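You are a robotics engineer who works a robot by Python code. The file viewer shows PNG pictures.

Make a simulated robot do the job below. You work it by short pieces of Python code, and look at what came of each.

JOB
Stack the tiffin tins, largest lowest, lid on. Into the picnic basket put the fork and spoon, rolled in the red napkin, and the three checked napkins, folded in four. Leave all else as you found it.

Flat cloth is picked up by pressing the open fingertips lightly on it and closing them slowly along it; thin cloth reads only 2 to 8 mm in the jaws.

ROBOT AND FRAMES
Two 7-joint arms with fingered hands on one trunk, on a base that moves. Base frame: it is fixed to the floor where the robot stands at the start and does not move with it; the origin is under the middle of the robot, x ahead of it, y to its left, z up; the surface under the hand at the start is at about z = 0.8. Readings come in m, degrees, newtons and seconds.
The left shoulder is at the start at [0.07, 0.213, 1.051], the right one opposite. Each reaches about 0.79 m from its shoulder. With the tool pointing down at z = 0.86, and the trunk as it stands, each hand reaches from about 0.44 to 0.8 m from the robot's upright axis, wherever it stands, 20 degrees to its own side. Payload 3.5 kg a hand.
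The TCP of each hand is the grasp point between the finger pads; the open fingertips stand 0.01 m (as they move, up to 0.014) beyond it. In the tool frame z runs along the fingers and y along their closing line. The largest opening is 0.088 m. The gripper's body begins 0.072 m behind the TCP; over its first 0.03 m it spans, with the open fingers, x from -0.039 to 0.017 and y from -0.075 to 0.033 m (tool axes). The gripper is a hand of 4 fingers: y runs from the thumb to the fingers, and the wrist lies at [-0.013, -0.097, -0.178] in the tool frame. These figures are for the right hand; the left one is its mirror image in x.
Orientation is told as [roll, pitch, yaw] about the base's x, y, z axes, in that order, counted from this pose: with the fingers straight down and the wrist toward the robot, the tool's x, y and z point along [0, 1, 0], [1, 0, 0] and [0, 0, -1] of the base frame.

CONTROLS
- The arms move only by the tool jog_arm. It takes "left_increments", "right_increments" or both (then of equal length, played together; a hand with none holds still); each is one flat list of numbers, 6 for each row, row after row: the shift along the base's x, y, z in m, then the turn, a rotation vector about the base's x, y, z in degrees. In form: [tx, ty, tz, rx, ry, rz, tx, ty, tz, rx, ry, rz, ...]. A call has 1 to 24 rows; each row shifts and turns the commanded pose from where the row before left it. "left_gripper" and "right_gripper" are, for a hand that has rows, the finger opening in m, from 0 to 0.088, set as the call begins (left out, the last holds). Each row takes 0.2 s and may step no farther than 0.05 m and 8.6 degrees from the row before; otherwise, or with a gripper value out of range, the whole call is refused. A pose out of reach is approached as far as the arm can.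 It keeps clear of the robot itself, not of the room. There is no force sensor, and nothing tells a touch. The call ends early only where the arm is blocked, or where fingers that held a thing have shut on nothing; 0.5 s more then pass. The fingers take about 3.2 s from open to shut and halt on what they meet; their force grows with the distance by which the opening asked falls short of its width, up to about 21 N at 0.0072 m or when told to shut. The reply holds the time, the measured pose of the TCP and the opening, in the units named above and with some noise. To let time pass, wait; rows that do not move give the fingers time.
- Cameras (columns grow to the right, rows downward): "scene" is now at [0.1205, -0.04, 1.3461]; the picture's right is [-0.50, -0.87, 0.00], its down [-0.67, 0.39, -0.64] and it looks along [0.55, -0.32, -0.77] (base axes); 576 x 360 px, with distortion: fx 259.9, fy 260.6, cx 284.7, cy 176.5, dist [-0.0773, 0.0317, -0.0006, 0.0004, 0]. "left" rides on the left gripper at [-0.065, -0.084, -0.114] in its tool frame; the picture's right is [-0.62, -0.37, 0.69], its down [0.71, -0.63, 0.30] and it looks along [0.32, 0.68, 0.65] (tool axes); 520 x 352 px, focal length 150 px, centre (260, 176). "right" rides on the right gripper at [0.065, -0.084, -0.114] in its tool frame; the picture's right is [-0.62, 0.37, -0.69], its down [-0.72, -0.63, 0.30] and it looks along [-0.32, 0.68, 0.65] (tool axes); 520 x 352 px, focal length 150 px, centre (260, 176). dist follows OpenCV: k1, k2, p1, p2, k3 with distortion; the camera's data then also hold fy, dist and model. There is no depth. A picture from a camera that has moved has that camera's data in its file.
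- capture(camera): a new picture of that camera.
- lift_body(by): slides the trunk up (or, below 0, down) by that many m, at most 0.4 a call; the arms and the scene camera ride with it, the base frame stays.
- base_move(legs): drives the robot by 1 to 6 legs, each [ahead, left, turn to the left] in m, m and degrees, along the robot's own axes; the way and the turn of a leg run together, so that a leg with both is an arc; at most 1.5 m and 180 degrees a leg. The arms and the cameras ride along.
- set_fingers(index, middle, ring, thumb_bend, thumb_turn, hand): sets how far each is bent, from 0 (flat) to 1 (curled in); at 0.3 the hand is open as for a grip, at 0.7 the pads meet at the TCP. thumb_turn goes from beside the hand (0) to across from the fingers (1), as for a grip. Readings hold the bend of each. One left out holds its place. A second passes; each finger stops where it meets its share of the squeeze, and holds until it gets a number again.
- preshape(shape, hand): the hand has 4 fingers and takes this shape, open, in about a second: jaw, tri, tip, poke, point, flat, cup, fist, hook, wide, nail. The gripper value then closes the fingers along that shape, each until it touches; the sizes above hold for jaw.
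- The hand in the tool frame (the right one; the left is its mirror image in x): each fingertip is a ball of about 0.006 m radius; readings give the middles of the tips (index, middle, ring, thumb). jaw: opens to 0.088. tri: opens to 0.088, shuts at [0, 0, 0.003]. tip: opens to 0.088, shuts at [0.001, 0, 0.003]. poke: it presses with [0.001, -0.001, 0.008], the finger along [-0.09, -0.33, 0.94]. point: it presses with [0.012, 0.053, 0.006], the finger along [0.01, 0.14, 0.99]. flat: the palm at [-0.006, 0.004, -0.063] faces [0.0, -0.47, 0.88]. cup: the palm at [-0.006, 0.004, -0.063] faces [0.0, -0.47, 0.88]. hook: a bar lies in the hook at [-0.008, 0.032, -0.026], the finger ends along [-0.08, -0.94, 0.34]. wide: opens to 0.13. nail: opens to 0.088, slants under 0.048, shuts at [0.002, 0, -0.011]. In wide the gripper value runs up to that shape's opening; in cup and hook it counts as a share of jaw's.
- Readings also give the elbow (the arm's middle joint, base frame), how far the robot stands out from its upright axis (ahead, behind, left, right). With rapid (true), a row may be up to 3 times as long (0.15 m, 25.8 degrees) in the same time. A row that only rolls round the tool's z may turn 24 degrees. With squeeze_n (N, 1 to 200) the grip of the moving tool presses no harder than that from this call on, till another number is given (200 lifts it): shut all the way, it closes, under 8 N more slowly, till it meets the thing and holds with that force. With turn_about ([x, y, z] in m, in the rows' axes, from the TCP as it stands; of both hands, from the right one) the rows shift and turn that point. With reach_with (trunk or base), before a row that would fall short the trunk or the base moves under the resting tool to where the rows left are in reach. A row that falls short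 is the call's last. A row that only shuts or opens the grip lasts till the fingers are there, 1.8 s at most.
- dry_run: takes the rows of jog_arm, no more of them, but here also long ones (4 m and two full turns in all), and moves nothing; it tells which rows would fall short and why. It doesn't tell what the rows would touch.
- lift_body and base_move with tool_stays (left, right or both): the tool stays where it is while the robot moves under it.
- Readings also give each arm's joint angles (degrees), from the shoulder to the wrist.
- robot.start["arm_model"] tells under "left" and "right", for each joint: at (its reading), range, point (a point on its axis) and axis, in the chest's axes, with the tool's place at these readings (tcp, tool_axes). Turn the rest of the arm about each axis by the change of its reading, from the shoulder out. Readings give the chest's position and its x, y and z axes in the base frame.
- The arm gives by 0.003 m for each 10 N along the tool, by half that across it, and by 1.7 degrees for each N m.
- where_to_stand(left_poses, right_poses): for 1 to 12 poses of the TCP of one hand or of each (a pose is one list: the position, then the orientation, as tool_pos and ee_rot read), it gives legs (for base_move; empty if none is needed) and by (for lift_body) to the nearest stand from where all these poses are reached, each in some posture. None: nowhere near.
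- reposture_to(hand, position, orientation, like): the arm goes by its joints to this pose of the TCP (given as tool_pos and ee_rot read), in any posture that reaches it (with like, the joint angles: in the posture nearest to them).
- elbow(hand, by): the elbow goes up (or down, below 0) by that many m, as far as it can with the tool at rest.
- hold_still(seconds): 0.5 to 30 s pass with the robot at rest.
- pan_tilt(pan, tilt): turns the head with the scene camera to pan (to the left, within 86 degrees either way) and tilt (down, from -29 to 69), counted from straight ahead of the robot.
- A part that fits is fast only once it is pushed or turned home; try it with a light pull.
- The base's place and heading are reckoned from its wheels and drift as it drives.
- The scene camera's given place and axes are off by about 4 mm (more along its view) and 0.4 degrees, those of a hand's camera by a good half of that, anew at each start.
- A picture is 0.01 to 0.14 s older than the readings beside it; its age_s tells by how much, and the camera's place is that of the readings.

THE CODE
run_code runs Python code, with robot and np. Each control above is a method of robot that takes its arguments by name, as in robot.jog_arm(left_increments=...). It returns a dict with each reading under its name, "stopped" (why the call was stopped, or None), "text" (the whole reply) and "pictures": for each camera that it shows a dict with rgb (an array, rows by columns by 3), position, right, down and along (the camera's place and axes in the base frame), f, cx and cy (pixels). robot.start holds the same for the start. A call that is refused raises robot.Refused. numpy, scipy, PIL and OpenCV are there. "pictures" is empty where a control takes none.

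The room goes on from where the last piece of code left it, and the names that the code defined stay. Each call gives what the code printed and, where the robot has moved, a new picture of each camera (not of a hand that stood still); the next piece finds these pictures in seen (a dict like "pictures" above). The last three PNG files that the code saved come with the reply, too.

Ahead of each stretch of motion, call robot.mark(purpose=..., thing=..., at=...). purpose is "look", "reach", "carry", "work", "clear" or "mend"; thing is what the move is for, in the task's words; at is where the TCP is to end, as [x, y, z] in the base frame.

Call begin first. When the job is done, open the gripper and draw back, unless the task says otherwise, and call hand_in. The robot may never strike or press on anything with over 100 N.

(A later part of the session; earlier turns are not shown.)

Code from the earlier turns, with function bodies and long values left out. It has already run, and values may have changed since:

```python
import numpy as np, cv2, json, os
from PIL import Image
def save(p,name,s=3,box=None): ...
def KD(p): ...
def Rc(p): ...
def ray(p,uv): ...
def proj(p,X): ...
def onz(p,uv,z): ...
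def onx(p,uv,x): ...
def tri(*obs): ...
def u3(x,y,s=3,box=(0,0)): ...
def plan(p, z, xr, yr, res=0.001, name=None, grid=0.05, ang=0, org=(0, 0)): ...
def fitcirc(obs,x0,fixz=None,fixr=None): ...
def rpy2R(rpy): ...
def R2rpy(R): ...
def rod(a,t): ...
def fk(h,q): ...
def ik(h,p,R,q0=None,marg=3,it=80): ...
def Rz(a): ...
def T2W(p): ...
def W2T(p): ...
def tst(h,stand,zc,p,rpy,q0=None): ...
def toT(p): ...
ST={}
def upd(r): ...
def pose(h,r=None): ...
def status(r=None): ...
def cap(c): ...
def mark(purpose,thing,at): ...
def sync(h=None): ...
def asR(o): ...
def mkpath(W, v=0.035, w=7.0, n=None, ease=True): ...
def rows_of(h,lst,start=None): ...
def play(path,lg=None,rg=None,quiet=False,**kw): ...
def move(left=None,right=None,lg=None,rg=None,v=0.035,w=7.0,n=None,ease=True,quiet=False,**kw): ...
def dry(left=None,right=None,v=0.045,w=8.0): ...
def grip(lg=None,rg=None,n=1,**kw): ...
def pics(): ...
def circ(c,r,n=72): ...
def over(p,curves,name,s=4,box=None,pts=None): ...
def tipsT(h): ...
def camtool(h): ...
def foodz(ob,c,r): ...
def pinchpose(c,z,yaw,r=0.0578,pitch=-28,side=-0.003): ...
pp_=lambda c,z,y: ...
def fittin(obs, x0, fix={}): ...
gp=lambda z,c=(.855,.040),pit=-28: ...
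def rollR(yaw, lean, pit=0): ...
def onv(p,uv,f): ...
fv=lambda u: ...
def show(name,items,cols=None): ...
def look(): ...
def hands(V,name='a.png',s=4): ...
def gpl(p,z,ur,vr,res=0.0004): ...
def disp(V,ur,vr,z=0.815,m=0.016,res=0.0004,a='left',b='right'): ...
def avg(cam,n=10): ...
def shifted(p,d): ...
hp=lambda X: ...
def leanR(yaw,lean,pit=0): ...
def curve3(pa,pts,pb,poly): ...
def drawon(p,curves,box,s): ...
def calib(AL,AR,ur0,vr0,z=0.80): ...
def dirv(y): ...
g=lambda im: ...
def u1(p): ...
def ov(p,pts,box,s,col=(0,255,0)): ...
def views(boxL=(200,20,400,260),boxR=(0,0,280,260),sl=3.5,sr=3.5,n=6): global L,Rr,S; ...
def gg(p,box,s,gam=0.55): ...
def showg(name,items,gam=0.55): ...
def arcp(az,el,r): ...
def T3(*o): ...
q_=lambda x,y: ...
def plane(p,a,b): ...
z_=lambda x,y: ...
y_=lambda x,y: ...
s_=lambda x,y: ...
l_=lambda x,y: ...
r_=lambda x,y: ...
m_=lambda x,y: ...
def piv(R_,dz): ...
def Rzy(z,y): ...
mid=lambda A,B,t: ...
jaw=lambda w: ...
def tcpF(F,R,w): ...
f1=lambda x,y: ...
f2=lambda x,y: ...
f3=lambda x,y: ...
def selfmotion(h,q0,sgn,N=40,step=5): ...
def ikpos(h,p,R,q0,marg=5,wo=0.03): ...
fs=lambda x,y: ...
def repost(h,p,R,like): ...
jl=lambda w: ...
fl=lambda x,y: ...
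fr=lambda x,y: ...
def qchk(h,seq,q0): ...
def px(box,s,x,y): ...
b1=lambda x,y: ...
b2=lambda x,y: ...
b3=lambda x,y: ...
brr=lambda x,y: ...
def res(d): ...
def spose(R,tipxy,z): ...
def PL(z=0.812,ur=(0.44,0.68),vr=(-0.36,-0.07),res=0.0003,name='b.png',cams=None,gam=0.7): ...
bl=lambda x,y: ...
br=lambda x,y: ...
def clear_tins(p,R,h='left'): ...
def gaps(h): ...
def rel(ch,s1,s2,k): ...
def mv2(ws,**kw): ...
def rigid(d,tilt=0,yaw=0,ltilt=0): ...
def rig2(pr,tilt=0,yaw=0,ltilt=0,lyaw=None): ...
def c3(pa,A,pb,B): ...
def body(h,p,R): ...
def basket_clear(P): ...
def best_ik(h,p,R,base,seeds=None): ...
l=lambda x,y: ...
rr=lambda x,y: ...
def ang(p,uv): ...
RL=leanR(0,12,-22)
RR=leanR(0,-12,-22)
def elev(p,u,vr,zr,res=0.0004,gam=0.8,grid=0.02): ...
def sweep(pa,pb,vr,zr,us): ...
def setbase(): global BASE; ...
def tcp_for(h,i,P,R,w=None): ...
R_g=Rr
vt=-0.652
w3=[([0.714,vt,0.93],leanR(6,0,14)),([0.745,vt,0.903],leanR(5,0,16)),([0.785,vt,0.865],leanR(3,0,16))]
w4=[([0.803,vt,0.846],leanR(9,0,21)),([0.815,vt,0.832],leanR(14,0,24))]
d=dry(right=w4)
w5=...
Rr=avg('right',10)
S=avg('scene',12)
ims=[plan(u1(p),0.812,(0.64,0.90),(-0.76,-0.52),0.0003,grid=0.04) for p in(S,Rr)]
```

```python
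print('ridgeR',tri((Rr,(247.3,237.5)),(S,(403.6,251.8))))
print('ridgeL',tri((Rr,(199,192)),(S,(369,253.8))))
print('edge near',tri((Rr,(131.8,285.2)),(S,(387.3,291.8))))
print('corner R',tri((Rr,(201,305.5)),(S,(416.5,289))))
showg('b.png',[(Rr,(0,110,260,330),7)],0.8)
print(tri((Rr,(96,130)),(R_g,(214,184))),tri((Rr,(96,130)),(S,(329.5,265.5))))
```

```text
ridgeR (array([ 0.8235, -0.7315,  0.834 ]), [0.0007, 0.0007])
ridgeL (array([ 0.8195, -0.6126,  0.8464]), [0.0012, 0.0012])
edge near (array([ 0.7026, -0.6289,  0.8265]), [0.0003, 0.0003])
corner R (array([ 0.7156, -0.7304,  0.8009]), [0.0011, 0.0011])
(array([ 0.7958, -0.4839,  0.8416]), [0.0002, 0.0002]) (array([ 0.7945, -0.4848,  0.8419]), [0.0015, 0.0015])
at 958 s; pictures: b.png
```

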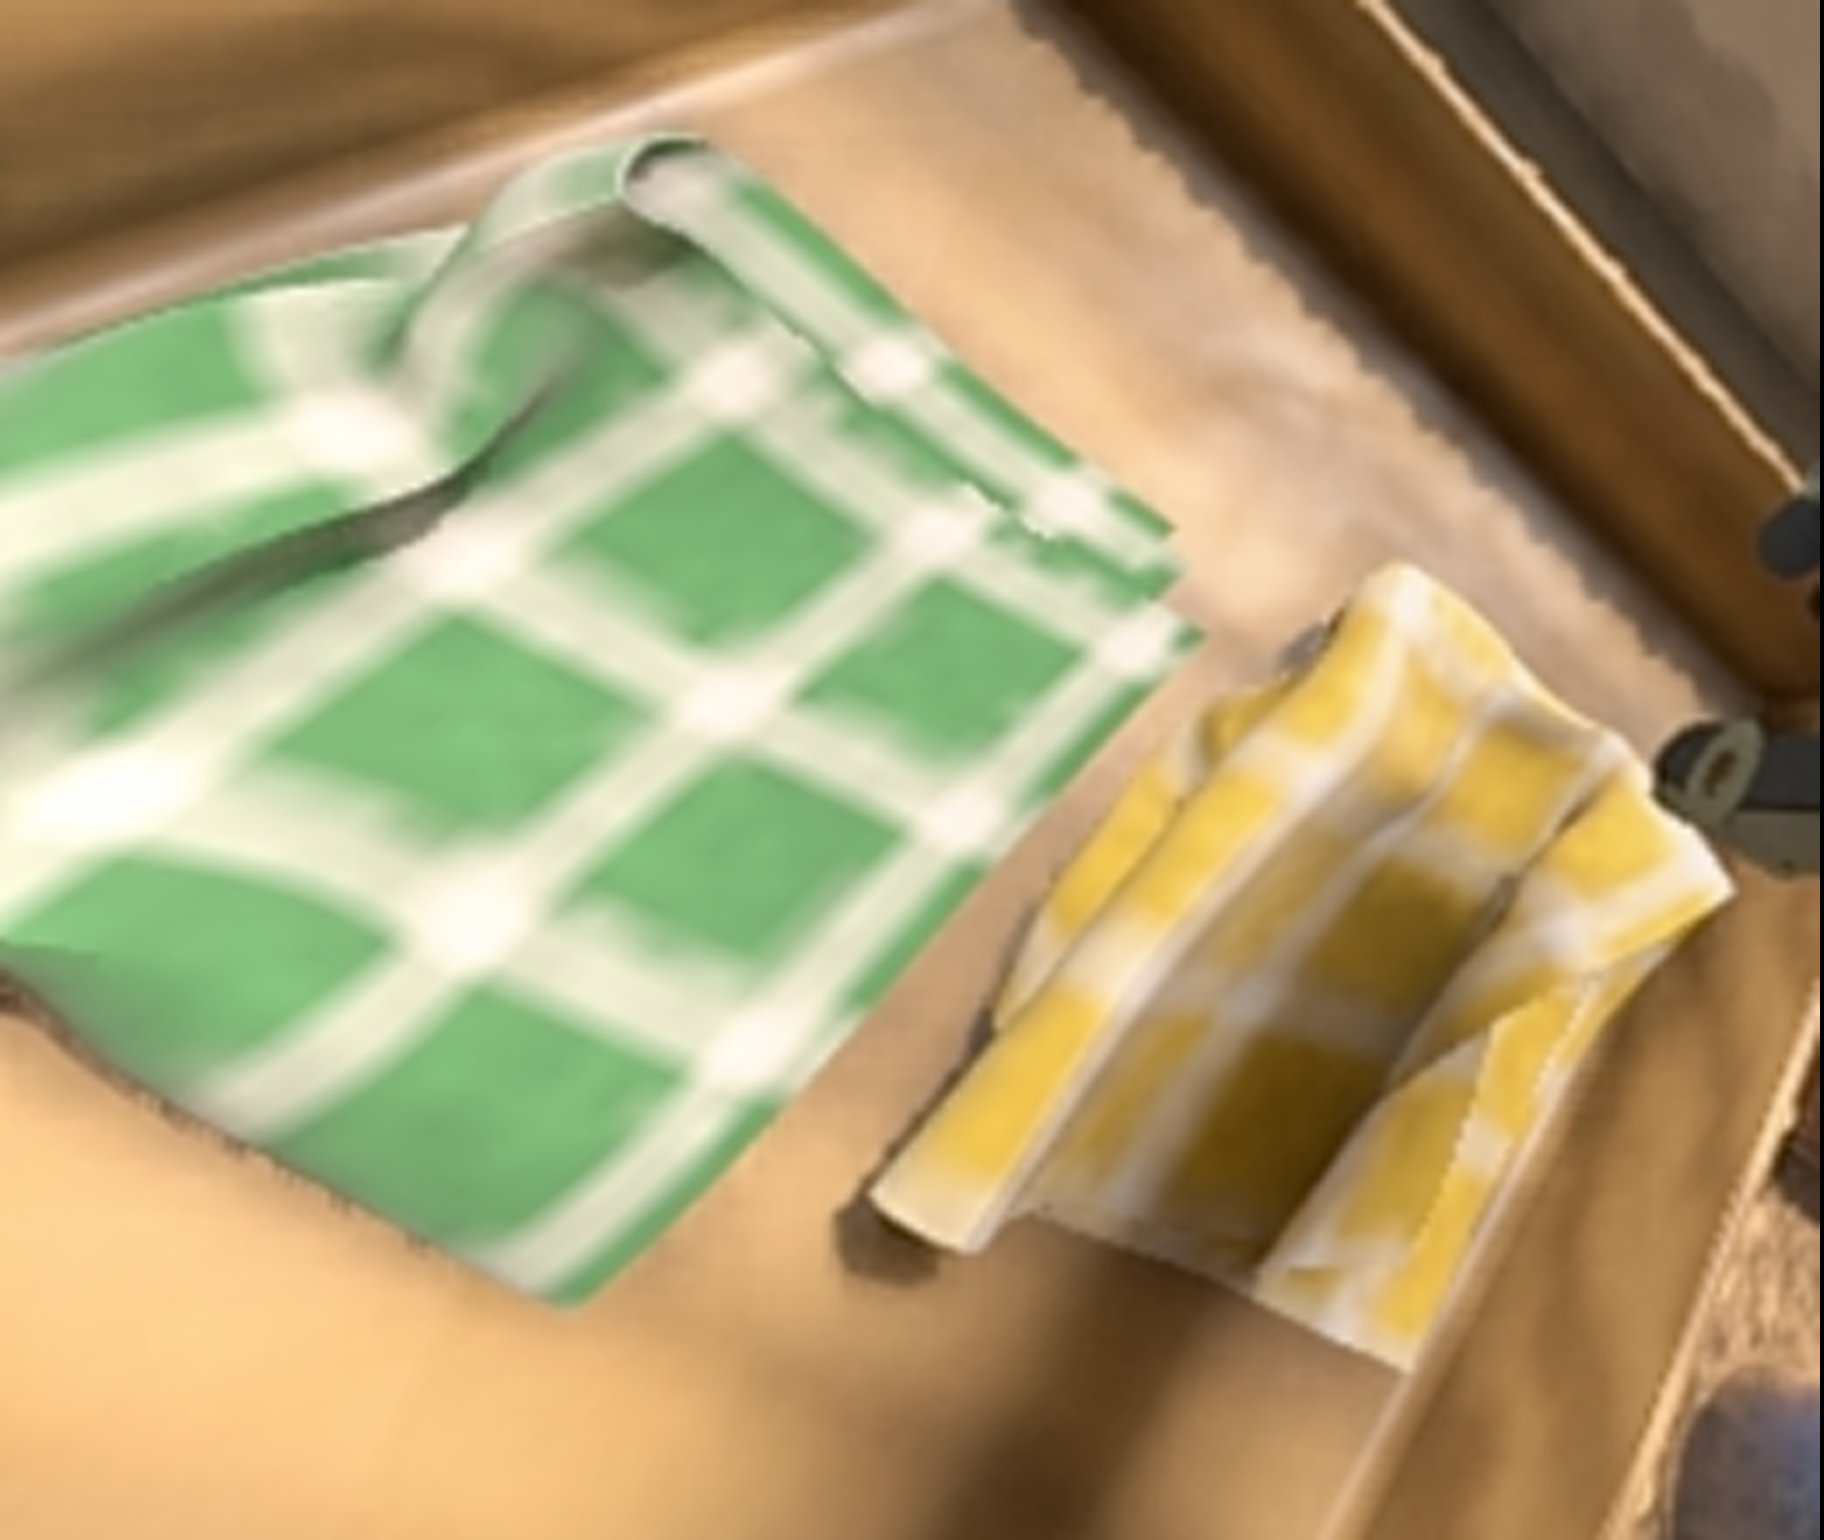

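```python
Rs=leanR(0,12,0)
a=np.array([0.771,-0.659,0.8225]);b=np.array([0.771,-0.603,0.8225])
qchk('right',[(a,Rs),(b,Rs)],ST['right_joint angles'])
print(a+jaw(0.056)@Rs.T,basket_clear(body('right',a,Rs)))
mark('reach','yellow checked napkin',a)
move(right=[(a+[0.003,0,0.04],Rs),(a,Rs)],rg=0.056,v=0.022)
print(tipsT('right'))
R1=avg('right',6)
mark('work','yellow checked napkin',b)
move(right=[(b,Rs)],n=7,ease=False)
print(tipsT('right'))
Rr=avg('right',8);S=avg('scene',8)
showg('b.png',[(R1,(130,130,330,352),3),(Rr,(130,130,330,352),3),(S,(335,225,425,320),7)],0.7)
```

```text
[113.  11. -11.  89.  -4.  15. -16.] 0.0001 [ 0.54 -0.58  1.26]
[114.   5.  -6.  92.   3.  17. -10.] 0.0001 [ 0.54 -0.54  1.26]
[[ 0.805  -0.6547  0.8185]
 [ 0.805  -0.6684  0.8214]
 [ 0.805  -0.6815  0.8273]
 [ 0.736  -0.6596  0.8196]] [0.055 0.104 0.061 0.078 0.055 0.05  0.157 0.146]
right rows 7 at [ 0.7717 -0.6599  0.8237] [-12.   -0.1  -0.3] w 0.0567 err [ 0.7 -0.9  1.2] 0.3 t 959.4
[[ 0.8051 -0.6563  0.8188]
 [ 0.8046 -0.6706  0.8225]
 [ 0.8051 -0.6837  0.8287]
 [ 0.7364 -0.6598  0.8211]]
right rows 7 at [ 0.7716 -0.6041  0.8236] [-12.    0.   -0.3] w 0.0567 err [ 0.6 -1.1  1.1] 0.3 t 961.7
[[ 0.805  -0.6005  0.8186]
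 [ 0.8045 -0.6149  0.8224]
 [ 0.805  -0.6279  0.8285]
 [ 0.7363 -0.6041  0.8211]]
at 962 s; pictures: scene, right, b.png
```

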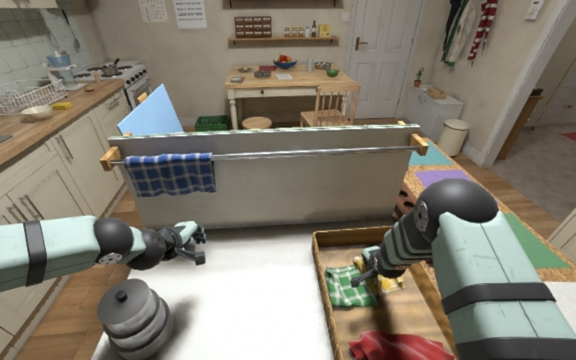

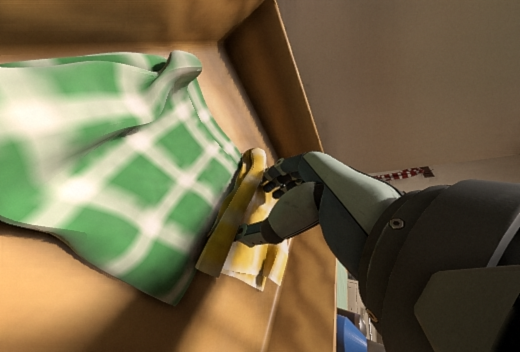

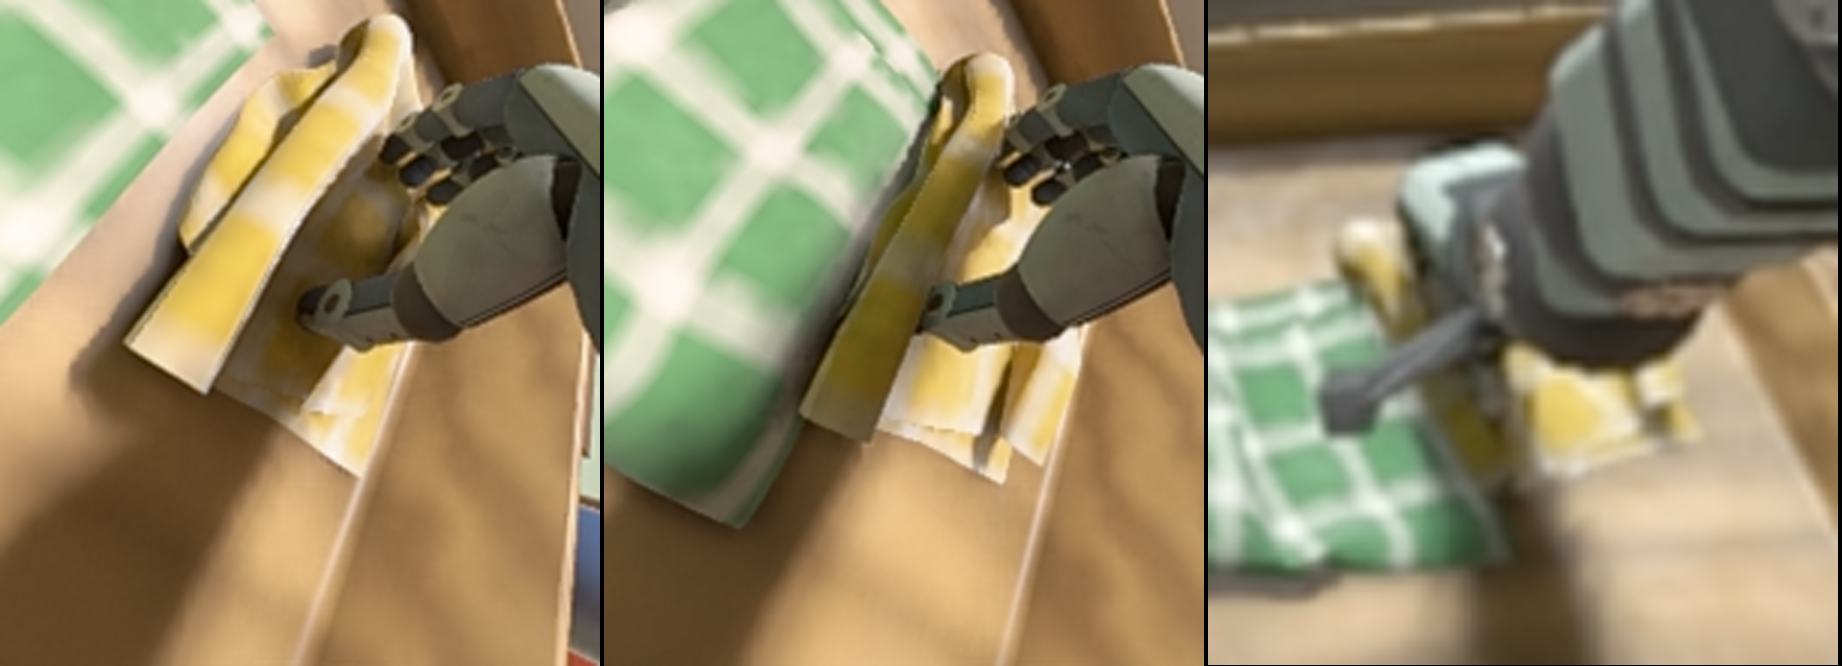

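```python
mark('mend','yellow checked napkin',[0.775,-0.64,0.90])
w6=[([0.771,-0.612,0.85],leanR(5,10,0)),([0.775,-0.635,0.895],leanR(45,0,0)),([0.775,-0.645,0.905],leanR(80,0,0))]
qchk('right',w6+[([0.775,-0.645,0.82],leanR(88,0,-5))],ST['right_joint angles'])
move(right=w6,rg=0.02,v=0.022,w=8)
Rr=avg('right',10);S=avg('scene',12)
showg('b.png',[(Rr,(100,100,330,330),4),(S,(325,235,435,315),9)],0.7)
ims=[plan(u1(p),0.812,(0.64,0.90),(-0.76,-0.46),0.00032,grid=0.04) for p in(S,Rr)]
Image.fromarray(np.hstack(ims)).save('a.png')
```

```text
[118.   8.  -9.  94.  -6.  14. -18.] 0.0001 [ 0.53 -0.56  1.28]
[115.  24. -16.  70. -44. -23. -48.] 0.0001 [ 0.52 -0.64  1.26]
[ 92.  34.  19.  28. -50. -72. -64.] 0.0001 [ 0.51 -0.67  1.15]
[  75.   28.   44.   11.   -0.  -85. -119.] 0.0079 [ 0.52 -0.63  1.08]
right rows 12 at [ 0.7755 -0.6461  0.9063] [ 0.3 -0.  79.7] w 0.0192 err [ 0.5 -1.1  1.3] 0.4 t 965.1
at 965 s; pictures: scene, right, b.png, a.png
```

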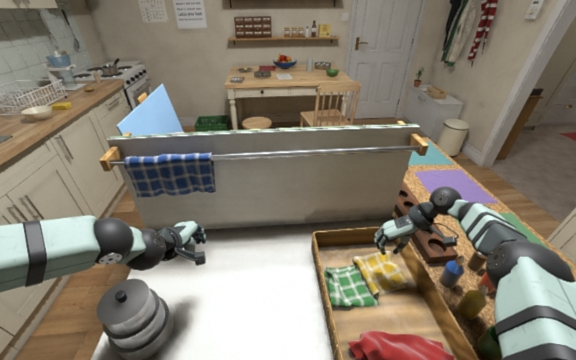

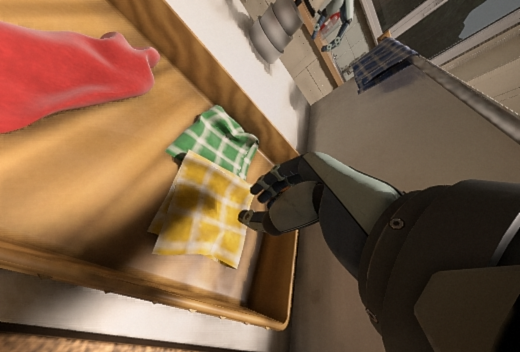

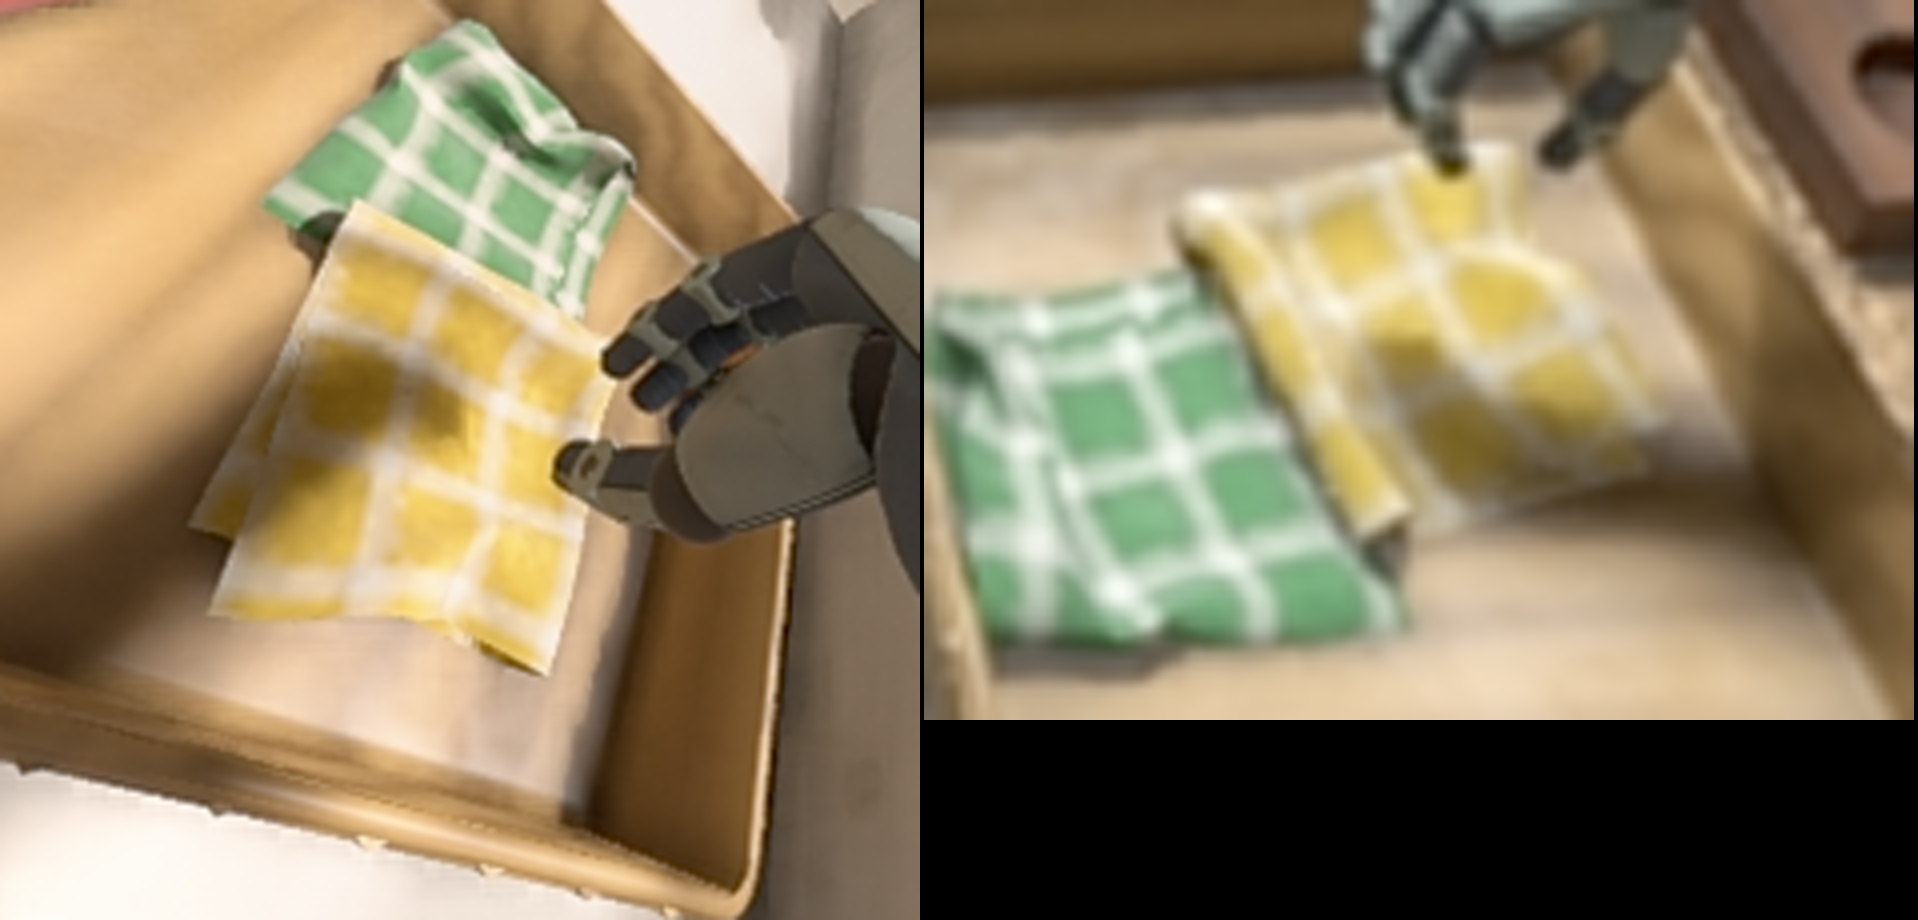

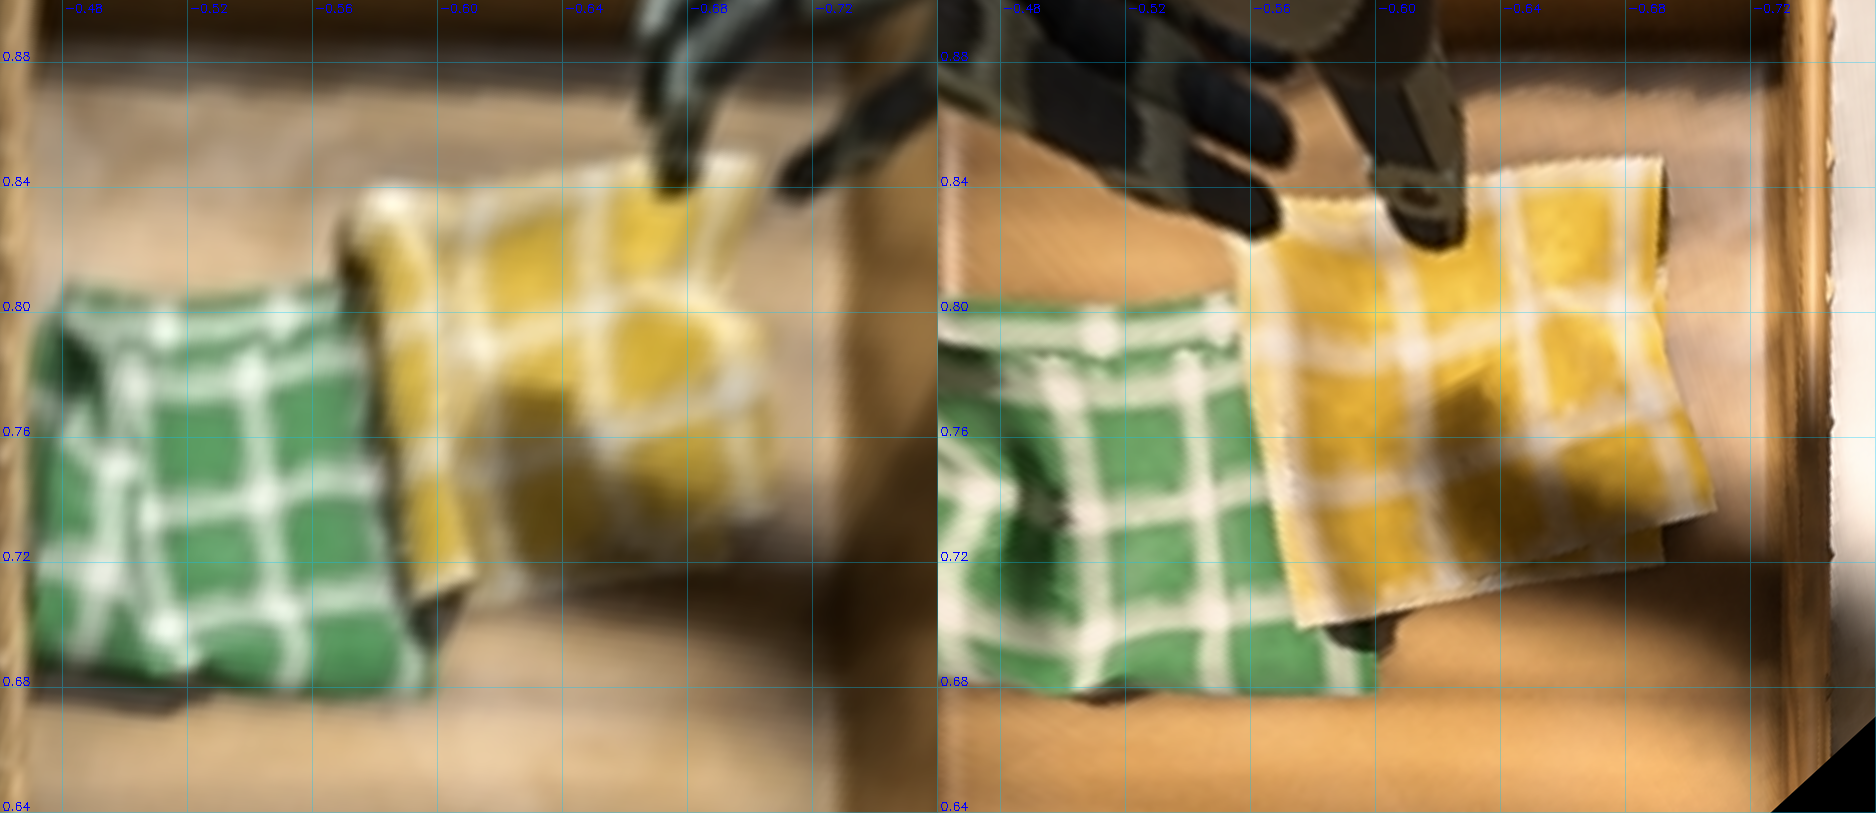

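```python
vl,vr=0.034,-0.146
dv=0.143
wl=[([0.78,-0.135,1.03],leanR(-4,10,-12)),([0.81,-0.12,1.11],leanR(-2,12,-17)),([0.865,vl-dv,1.18],RL)]
wr=[([0.775,-0.58,0.99],leanR(45,-4,-6)),([0.81,-0.43,1.10],leanR(12,-10,-16)),([0.868,vr-dv,1.18],RR)]
qchk('left',wl+[([0.948,vl-dv,1.129],RL)],ST['left_joint angles']);qchk('right',wr+[([0.947,vr-dv,1.133],RR)],ST['right_joint angles'])
d=dry(left=wl+[([0.948,vl-dv,1.129],RL)],right=wr+[([0.947,vr-dv,1.133],RR)])
if 'every row' in d['text']:
    mark('reach','blue checked napkin',[0.948,vl,1.129])
    move(left=wl,right=wr,lg=0.026,rg=0.026,v=0.04,w=8)
    r=upd(robot.base_move(legs=[[0.003,dv,0]]));print(r['stopped']);sync();setbase();status()
    L=avg('left',10);Rr=avg('right',10);S=avg('scene',8)
    ims=[elev(p,0.945,(-0.22,0.12),(0.97,1.19),0.00036) for p in(L,Rr)]
    Image.fromarray(np.hstack(ims)).save('a.png')
```

```text
[130.  39.  45. 108.  34.  15. -25.] 0.0001 [0.46 0.08 1.31]
[137.  39.  47. 101.  36.  10. -25.] 0.0002 [0.44 0.08 1.33]
[137.  33.  49.  85.  36.   3. -27.] 0.0003 [0.45 0.05 1.35]
[121.  22.  48.  59.  27.  -4. -32.] 0.0002 [0.51 0.   1.3 ]
[127.  17. -22.  77. -55. -21. -36.] 0.0 [ 0.5  -0.61  1.32]
[148.  -8.  -9.  99. -26.   4.   6.] 0.0 [ 0.44 -0.48  1.4 ]
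[146. -20.  12.  74.   7. -11.  28.] 0.0 [ 0.44 -0.41  1.38]
[123. -20.   5.  44.   8. -18.  23.] 0.0001 [ 0.51 -0.41  1.29]
every row is in reach
left fingertips at the last pose, as now bent (base frame): [[0.934, -0.282, 1.135], [0.936, -0.269, 1.132], [0.938, -0.255, 1.132], [0.894, -0.274, 1.119]]
right fingertips at the last pose, as now bent (base frame): [[0.897, -0.452, 1.138], [0.895, -0.467, 1.135], [0.892, -0.479, 1.134], [0.867, -0.449, 1.125]]
left rows 15 at [ 0.8656 -0.1078  1.1793] [-12.9 -21.7   4.9] w 0.0269 err [ 0.6  1.2 -0.7] 0.2 t 969.3
right rows 15 at [ 0.8692 -0.2903  1.1798] [ 12.9 -21.2  -4.8] w 0.0238 err [ 1.2 -1.3 -0.2] 0.3 t 969.3
None
t 971.3 stopped None base [ 0.2022 -0.1648] -0.1 zc 1.1685
  left [0.8694 0.0343 1.1794] [-13.  -21.7   5. ] w 0.0269 jaw q [138.5, 34.5, 48.6, 87.8, 37.1, 4.4, -26.5] elb [0.46 0.2  1.35]
  right [ 0.8732 -0.148   1.1798] [ 12.8 -21.2  -4.7] w 0.0238 jaw q [145.7, -13.5, 23.3, 75.6, 18.1, -8.6, 18.8] elb [ 0.45 -0.3   1.39]
at 971 s; pictures: scene, right, left, a.png
```

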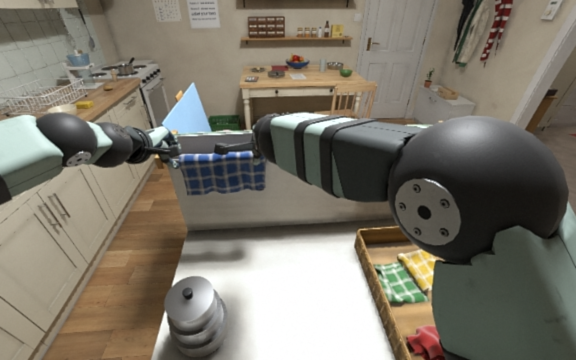

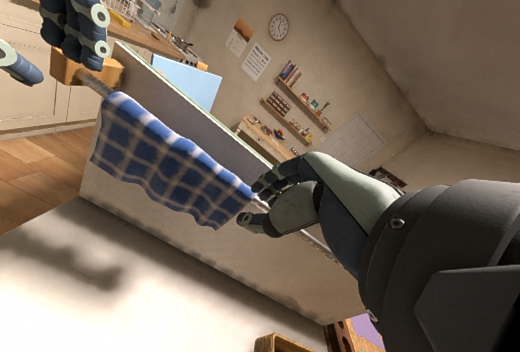

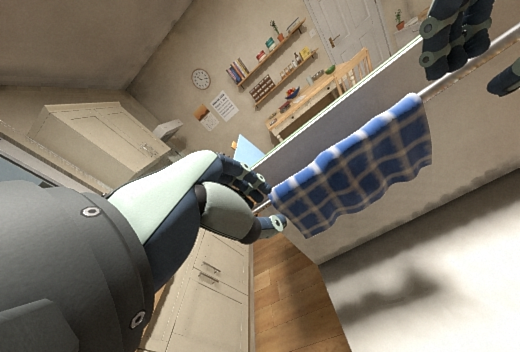

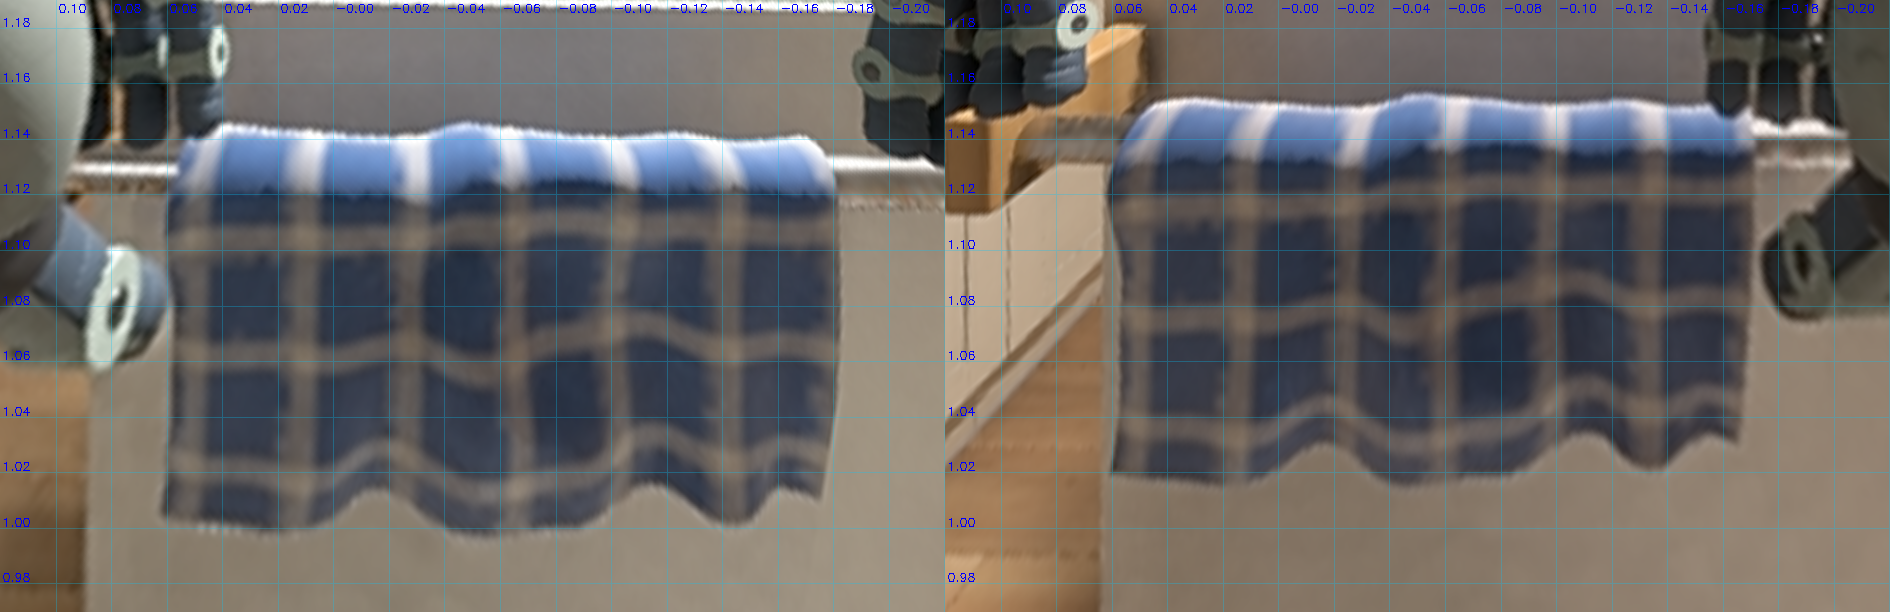

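```python
vl,vr=0.029,-0.145
Cl=np.array([0.948,vl-0.001,1.1285]);Cr=np.array([0.9475,vr+0.001,1.1345])
def arc(C,th,rho): return C+rho*np.array([-np.cos(np.radians(th)),0,np.sin(np.radians(th))])
W0=0.03
hl=tcp_for('left',3,Cl+[-0.023,0,0.02],RL,W0);hr=tcp_for('right',3,Cr+[-0.023,0,0.022],RR,W0)
print(hl,hr)
move(left=[(hl+[-0.02,0,0.012],RL),(hl,RL)],right=[(hr+[-0.02,0,0.012],RR),(hr,RR)],lg=W0,rg=W0,v=0.022)
for h in('left','right'): print(h,tipsT(h).round(4).tolist())
L=avg('left',10);Rr=avg('right',10)
ims=[elev(p,0.945,(-0.22,0.12),(1.0,1.19),0.00036) for p in(L,Rr)]
Image.fromarray(np.hstack(ims)).save('a.png')
L_b,R_b=L,Rr
```

```text
[0.9443 0.0303 1.1593] [ 0.9438 -0.1463  1.1673]
left rows 5 at [0.9449 0.0286 1.159 ] [-12.9 -21.6   4.9] w 0.0304 err [ 0.6 -1.7 -0.3] 0.1 t 973.5
right rows 5 at [ 0.9445 -0.1476  1.1673] [ 12.8 -21.3  -4.7] w 0.0276 err [ 0.7 -1.3  0. ] 0.2 t 973.5
left [[0.9656, 0.0246, 1.165], [0.9662, 0.0382, 1.1622], [0.9646, 0.0534, 1.1619], [0.9253, 0.0264, 1.1493]]
right [[0.965, -0.1443, 1.1739], [0.9654, -0.1577, 1.1697], [0.9645, -0.1722, 1.1692], [0.9262, -0.1456, 1.1574]]
at 973 s; pictures: scene, right, left, a.png
```

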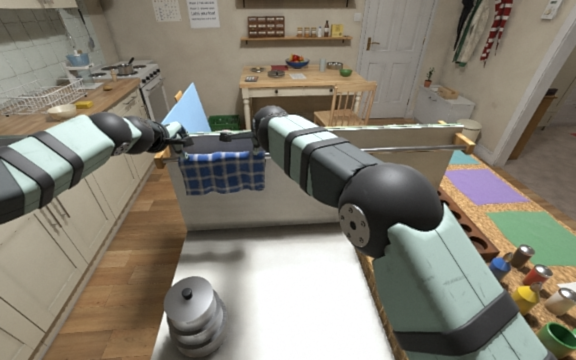

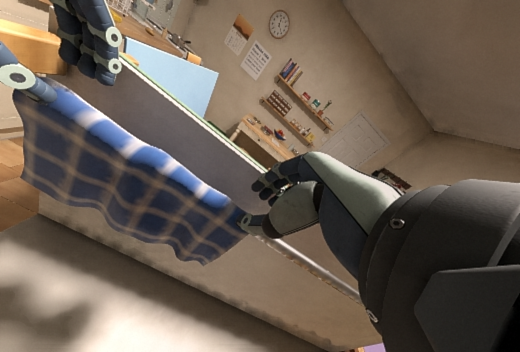

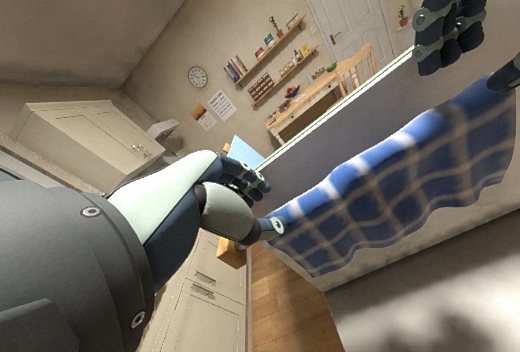

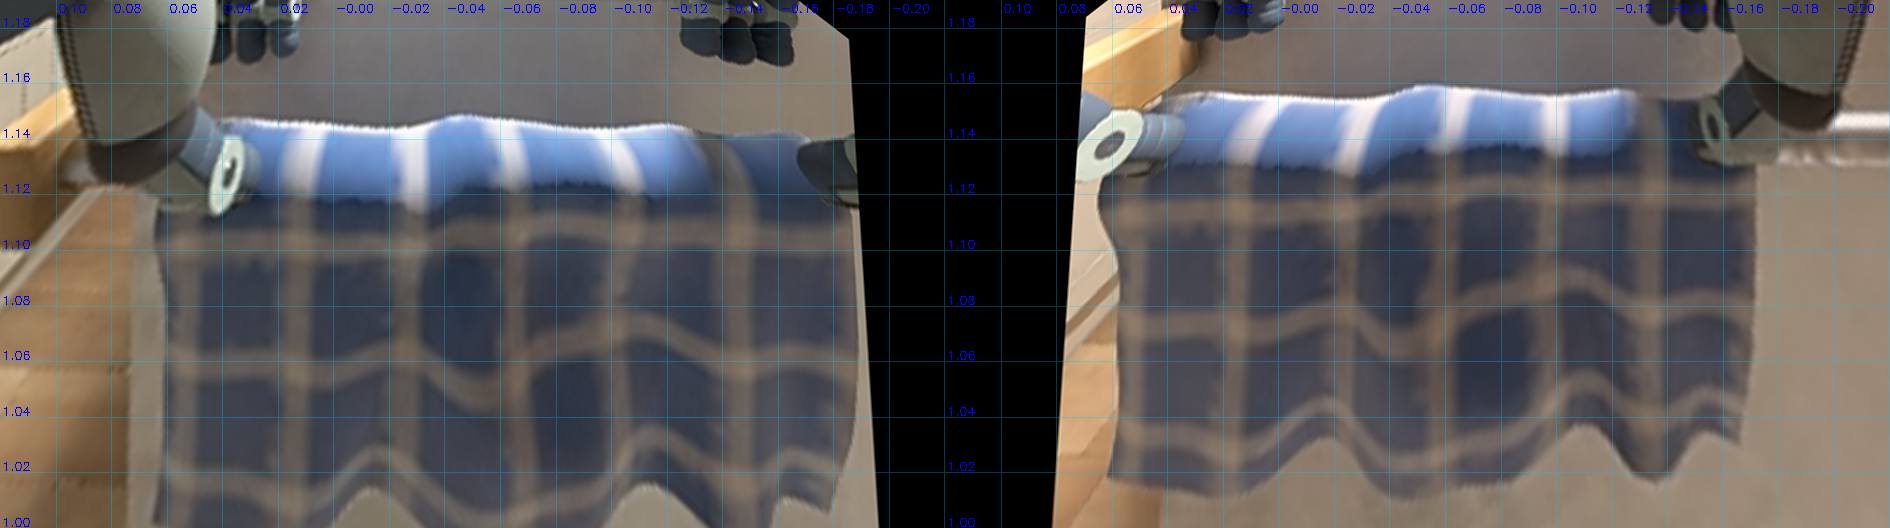

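```python
Cr=np.array([0.9485,vr+0.001,1.1345]);Cl=np.array([0.9475,vl-0.001,1.1285])
tl=lambda P:(tcp_for('left',3,P,RL),RL);tr=lambda P:(tcp_for('right',3,P,RR),RR)
mark('work','blue checked napkin',tr(arc(Cr,-33,0.0128))[0])
move(left=[tl(arc(Cl,12,0.021)),tl(arc(Cl,6,0.0128))],right=[tr(arc(Cr,38,0.02)),tr(arc(Cr,35,0.0128))],n=4,ease=False)
for h in('left','right'): print(h,tipsT(h).round(4)[3])
move(left=[tl(arc(Cl,t,0.0128)) for t in(-7,-20,-33)],right=[tr(arc(Cr,t,0.0128)) for t in(12,-10,-33)],n=5,ease=False)
for h in('left','right'): print(h,tipsT(h).round(4)[3])
print(arc(Cl,6,0.0128),arc(Cr,35,0.0128),arc(Cl,-33,0.0128),arc(Cr,-33,0.0128))
L=avg('left',10);Rr=avg('right',10)
ims=[elev(p,0.938,(-0.22,0.12),(0.97,1.17),0.00036) for p in(L_b,R_b,L,Rr)]
Image.fromarray(np.vstack([np.hstack(ims[:2]),np.hstack(ims[2:])])).save('a.png')
```

```text
left rows 4 at [0.9553 0.029  1.1395] [-12.9 -21.6   4.9] w 0.0308 err [ 0.9 -1.1  0. ] 0.1 t 975.3
right rows 4 at [ 0.9559 -0.1467  1.1524] [ 12.8 -21.3  -4.7] w 0.028 err [-0.3 -0.7  0.6] 0.2 t 975.3
left [0.9356 0.0268 1.1298]
right [ 0.9376 -0.1448  1.1425]
left rows 5 at [0.9567 0.0293 1.132 ] [-12.9 -21.6   4.8] w 0.0308 err [ 0.3 -0.9  0.8] 0.1 t 976.8
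right rows 5 at [ 0.9557 -0.1473  1.1376] [ 12.9 -21.3  -4.7] w 0.028 err [-0.3 -1.3  0.1] 0.2 t 976.8
left [0.9371 0.0271 1.1223]
right [ 0.9359 -0.1453  1.1265]
[0.9348 0.028  1.1298] [ 0.938  -0.144   1.1418] [0.9368 0.028  1.1215] [ 0.9378 -0.144   1.1275]
at 977 s; pictures: scene, right, left, a.png
```

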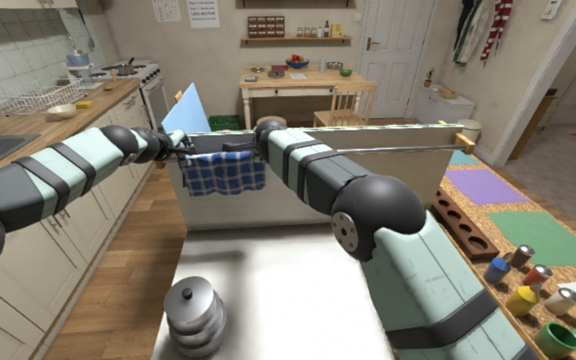

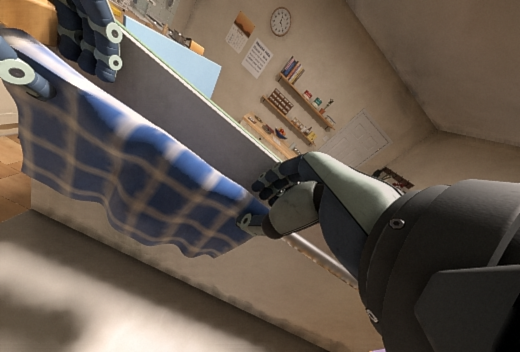

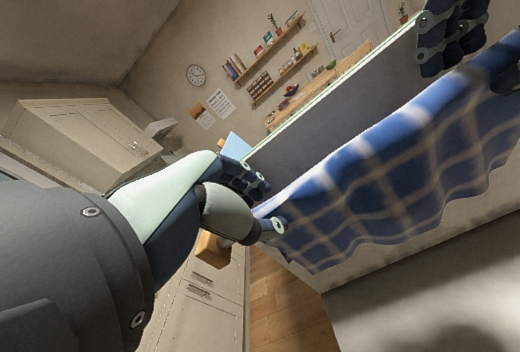

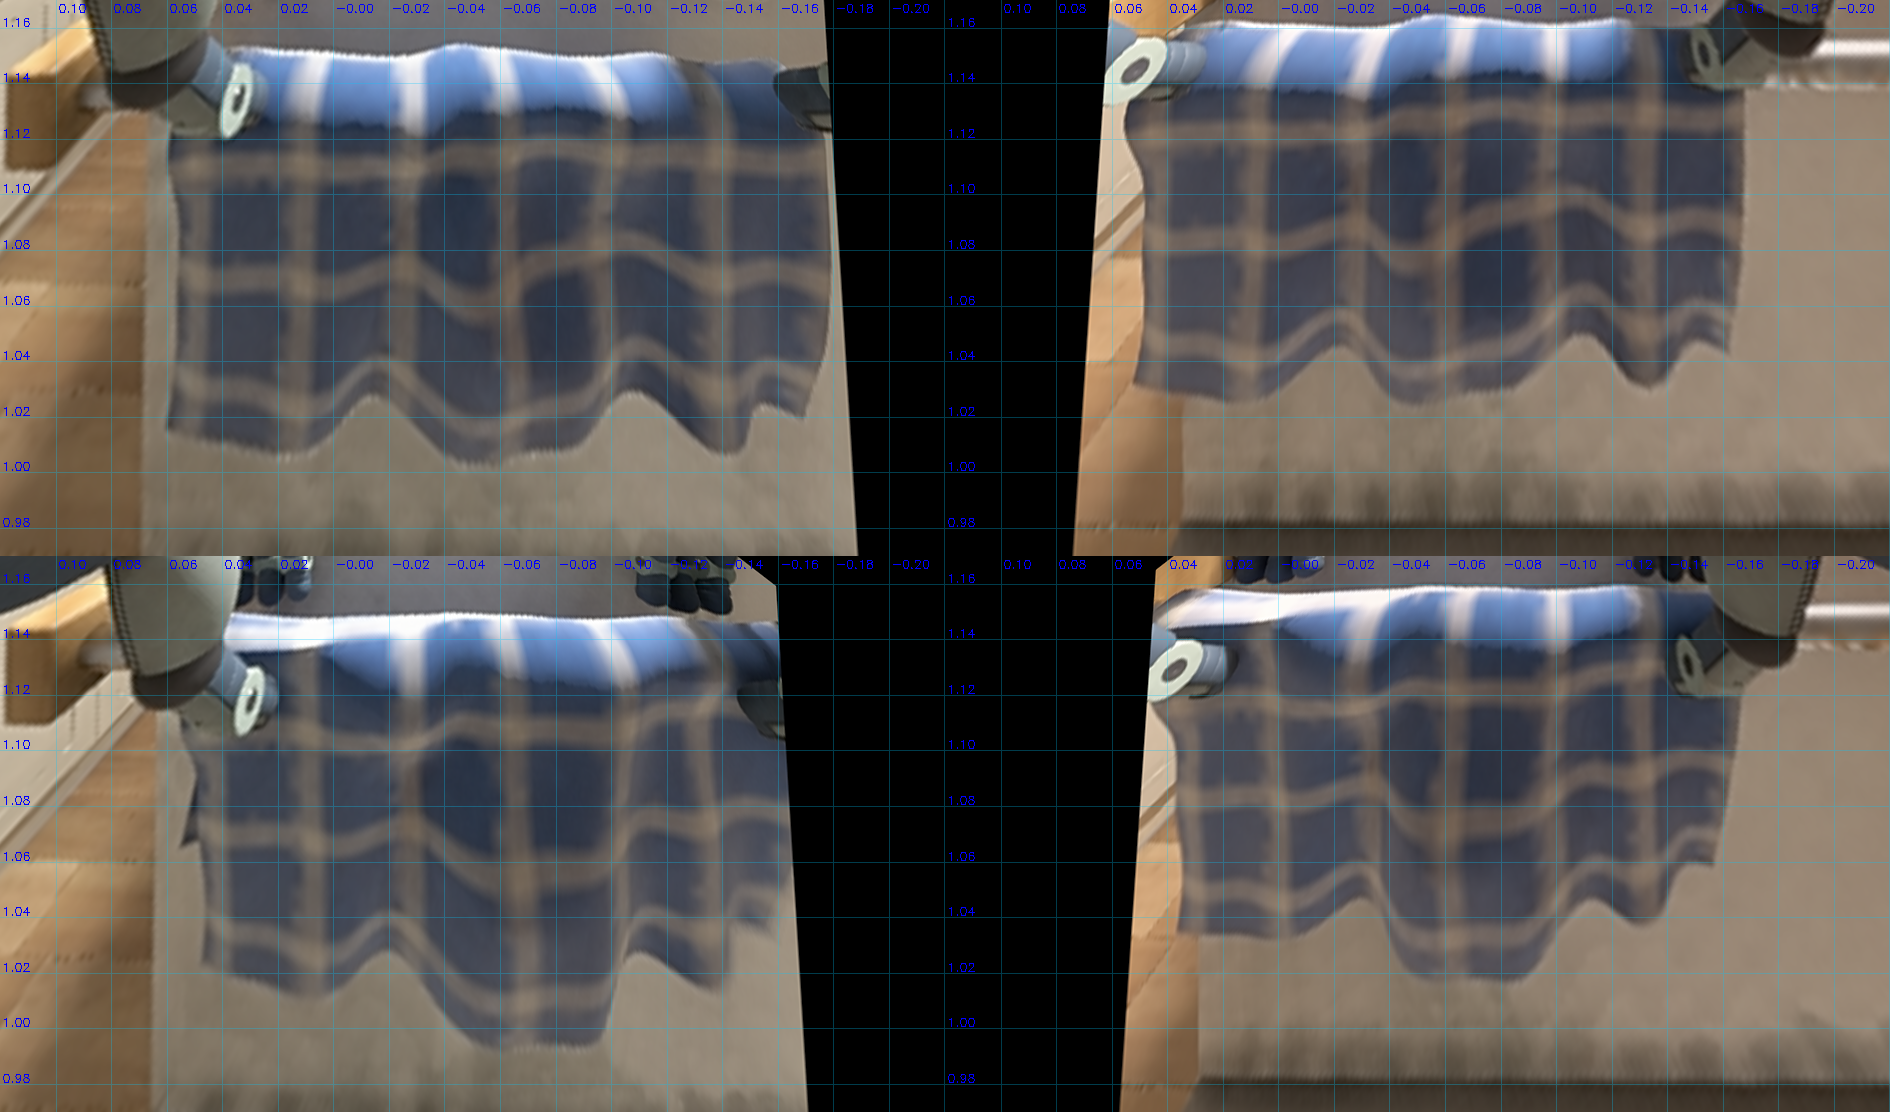

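```python
L=avg('left',16);Rr=avg('right',16)
showg('a.png',[(L_b,(400,20,520,170),5.5),(L,(400,0,520,150),5.5)],0.5)
showg('b.png',[(R_b,(170,160,290,280),7),(Rr,(170,160,290,280),7)],0.5)
```

```text
at 978 s; pictures: a.png, b.png
```

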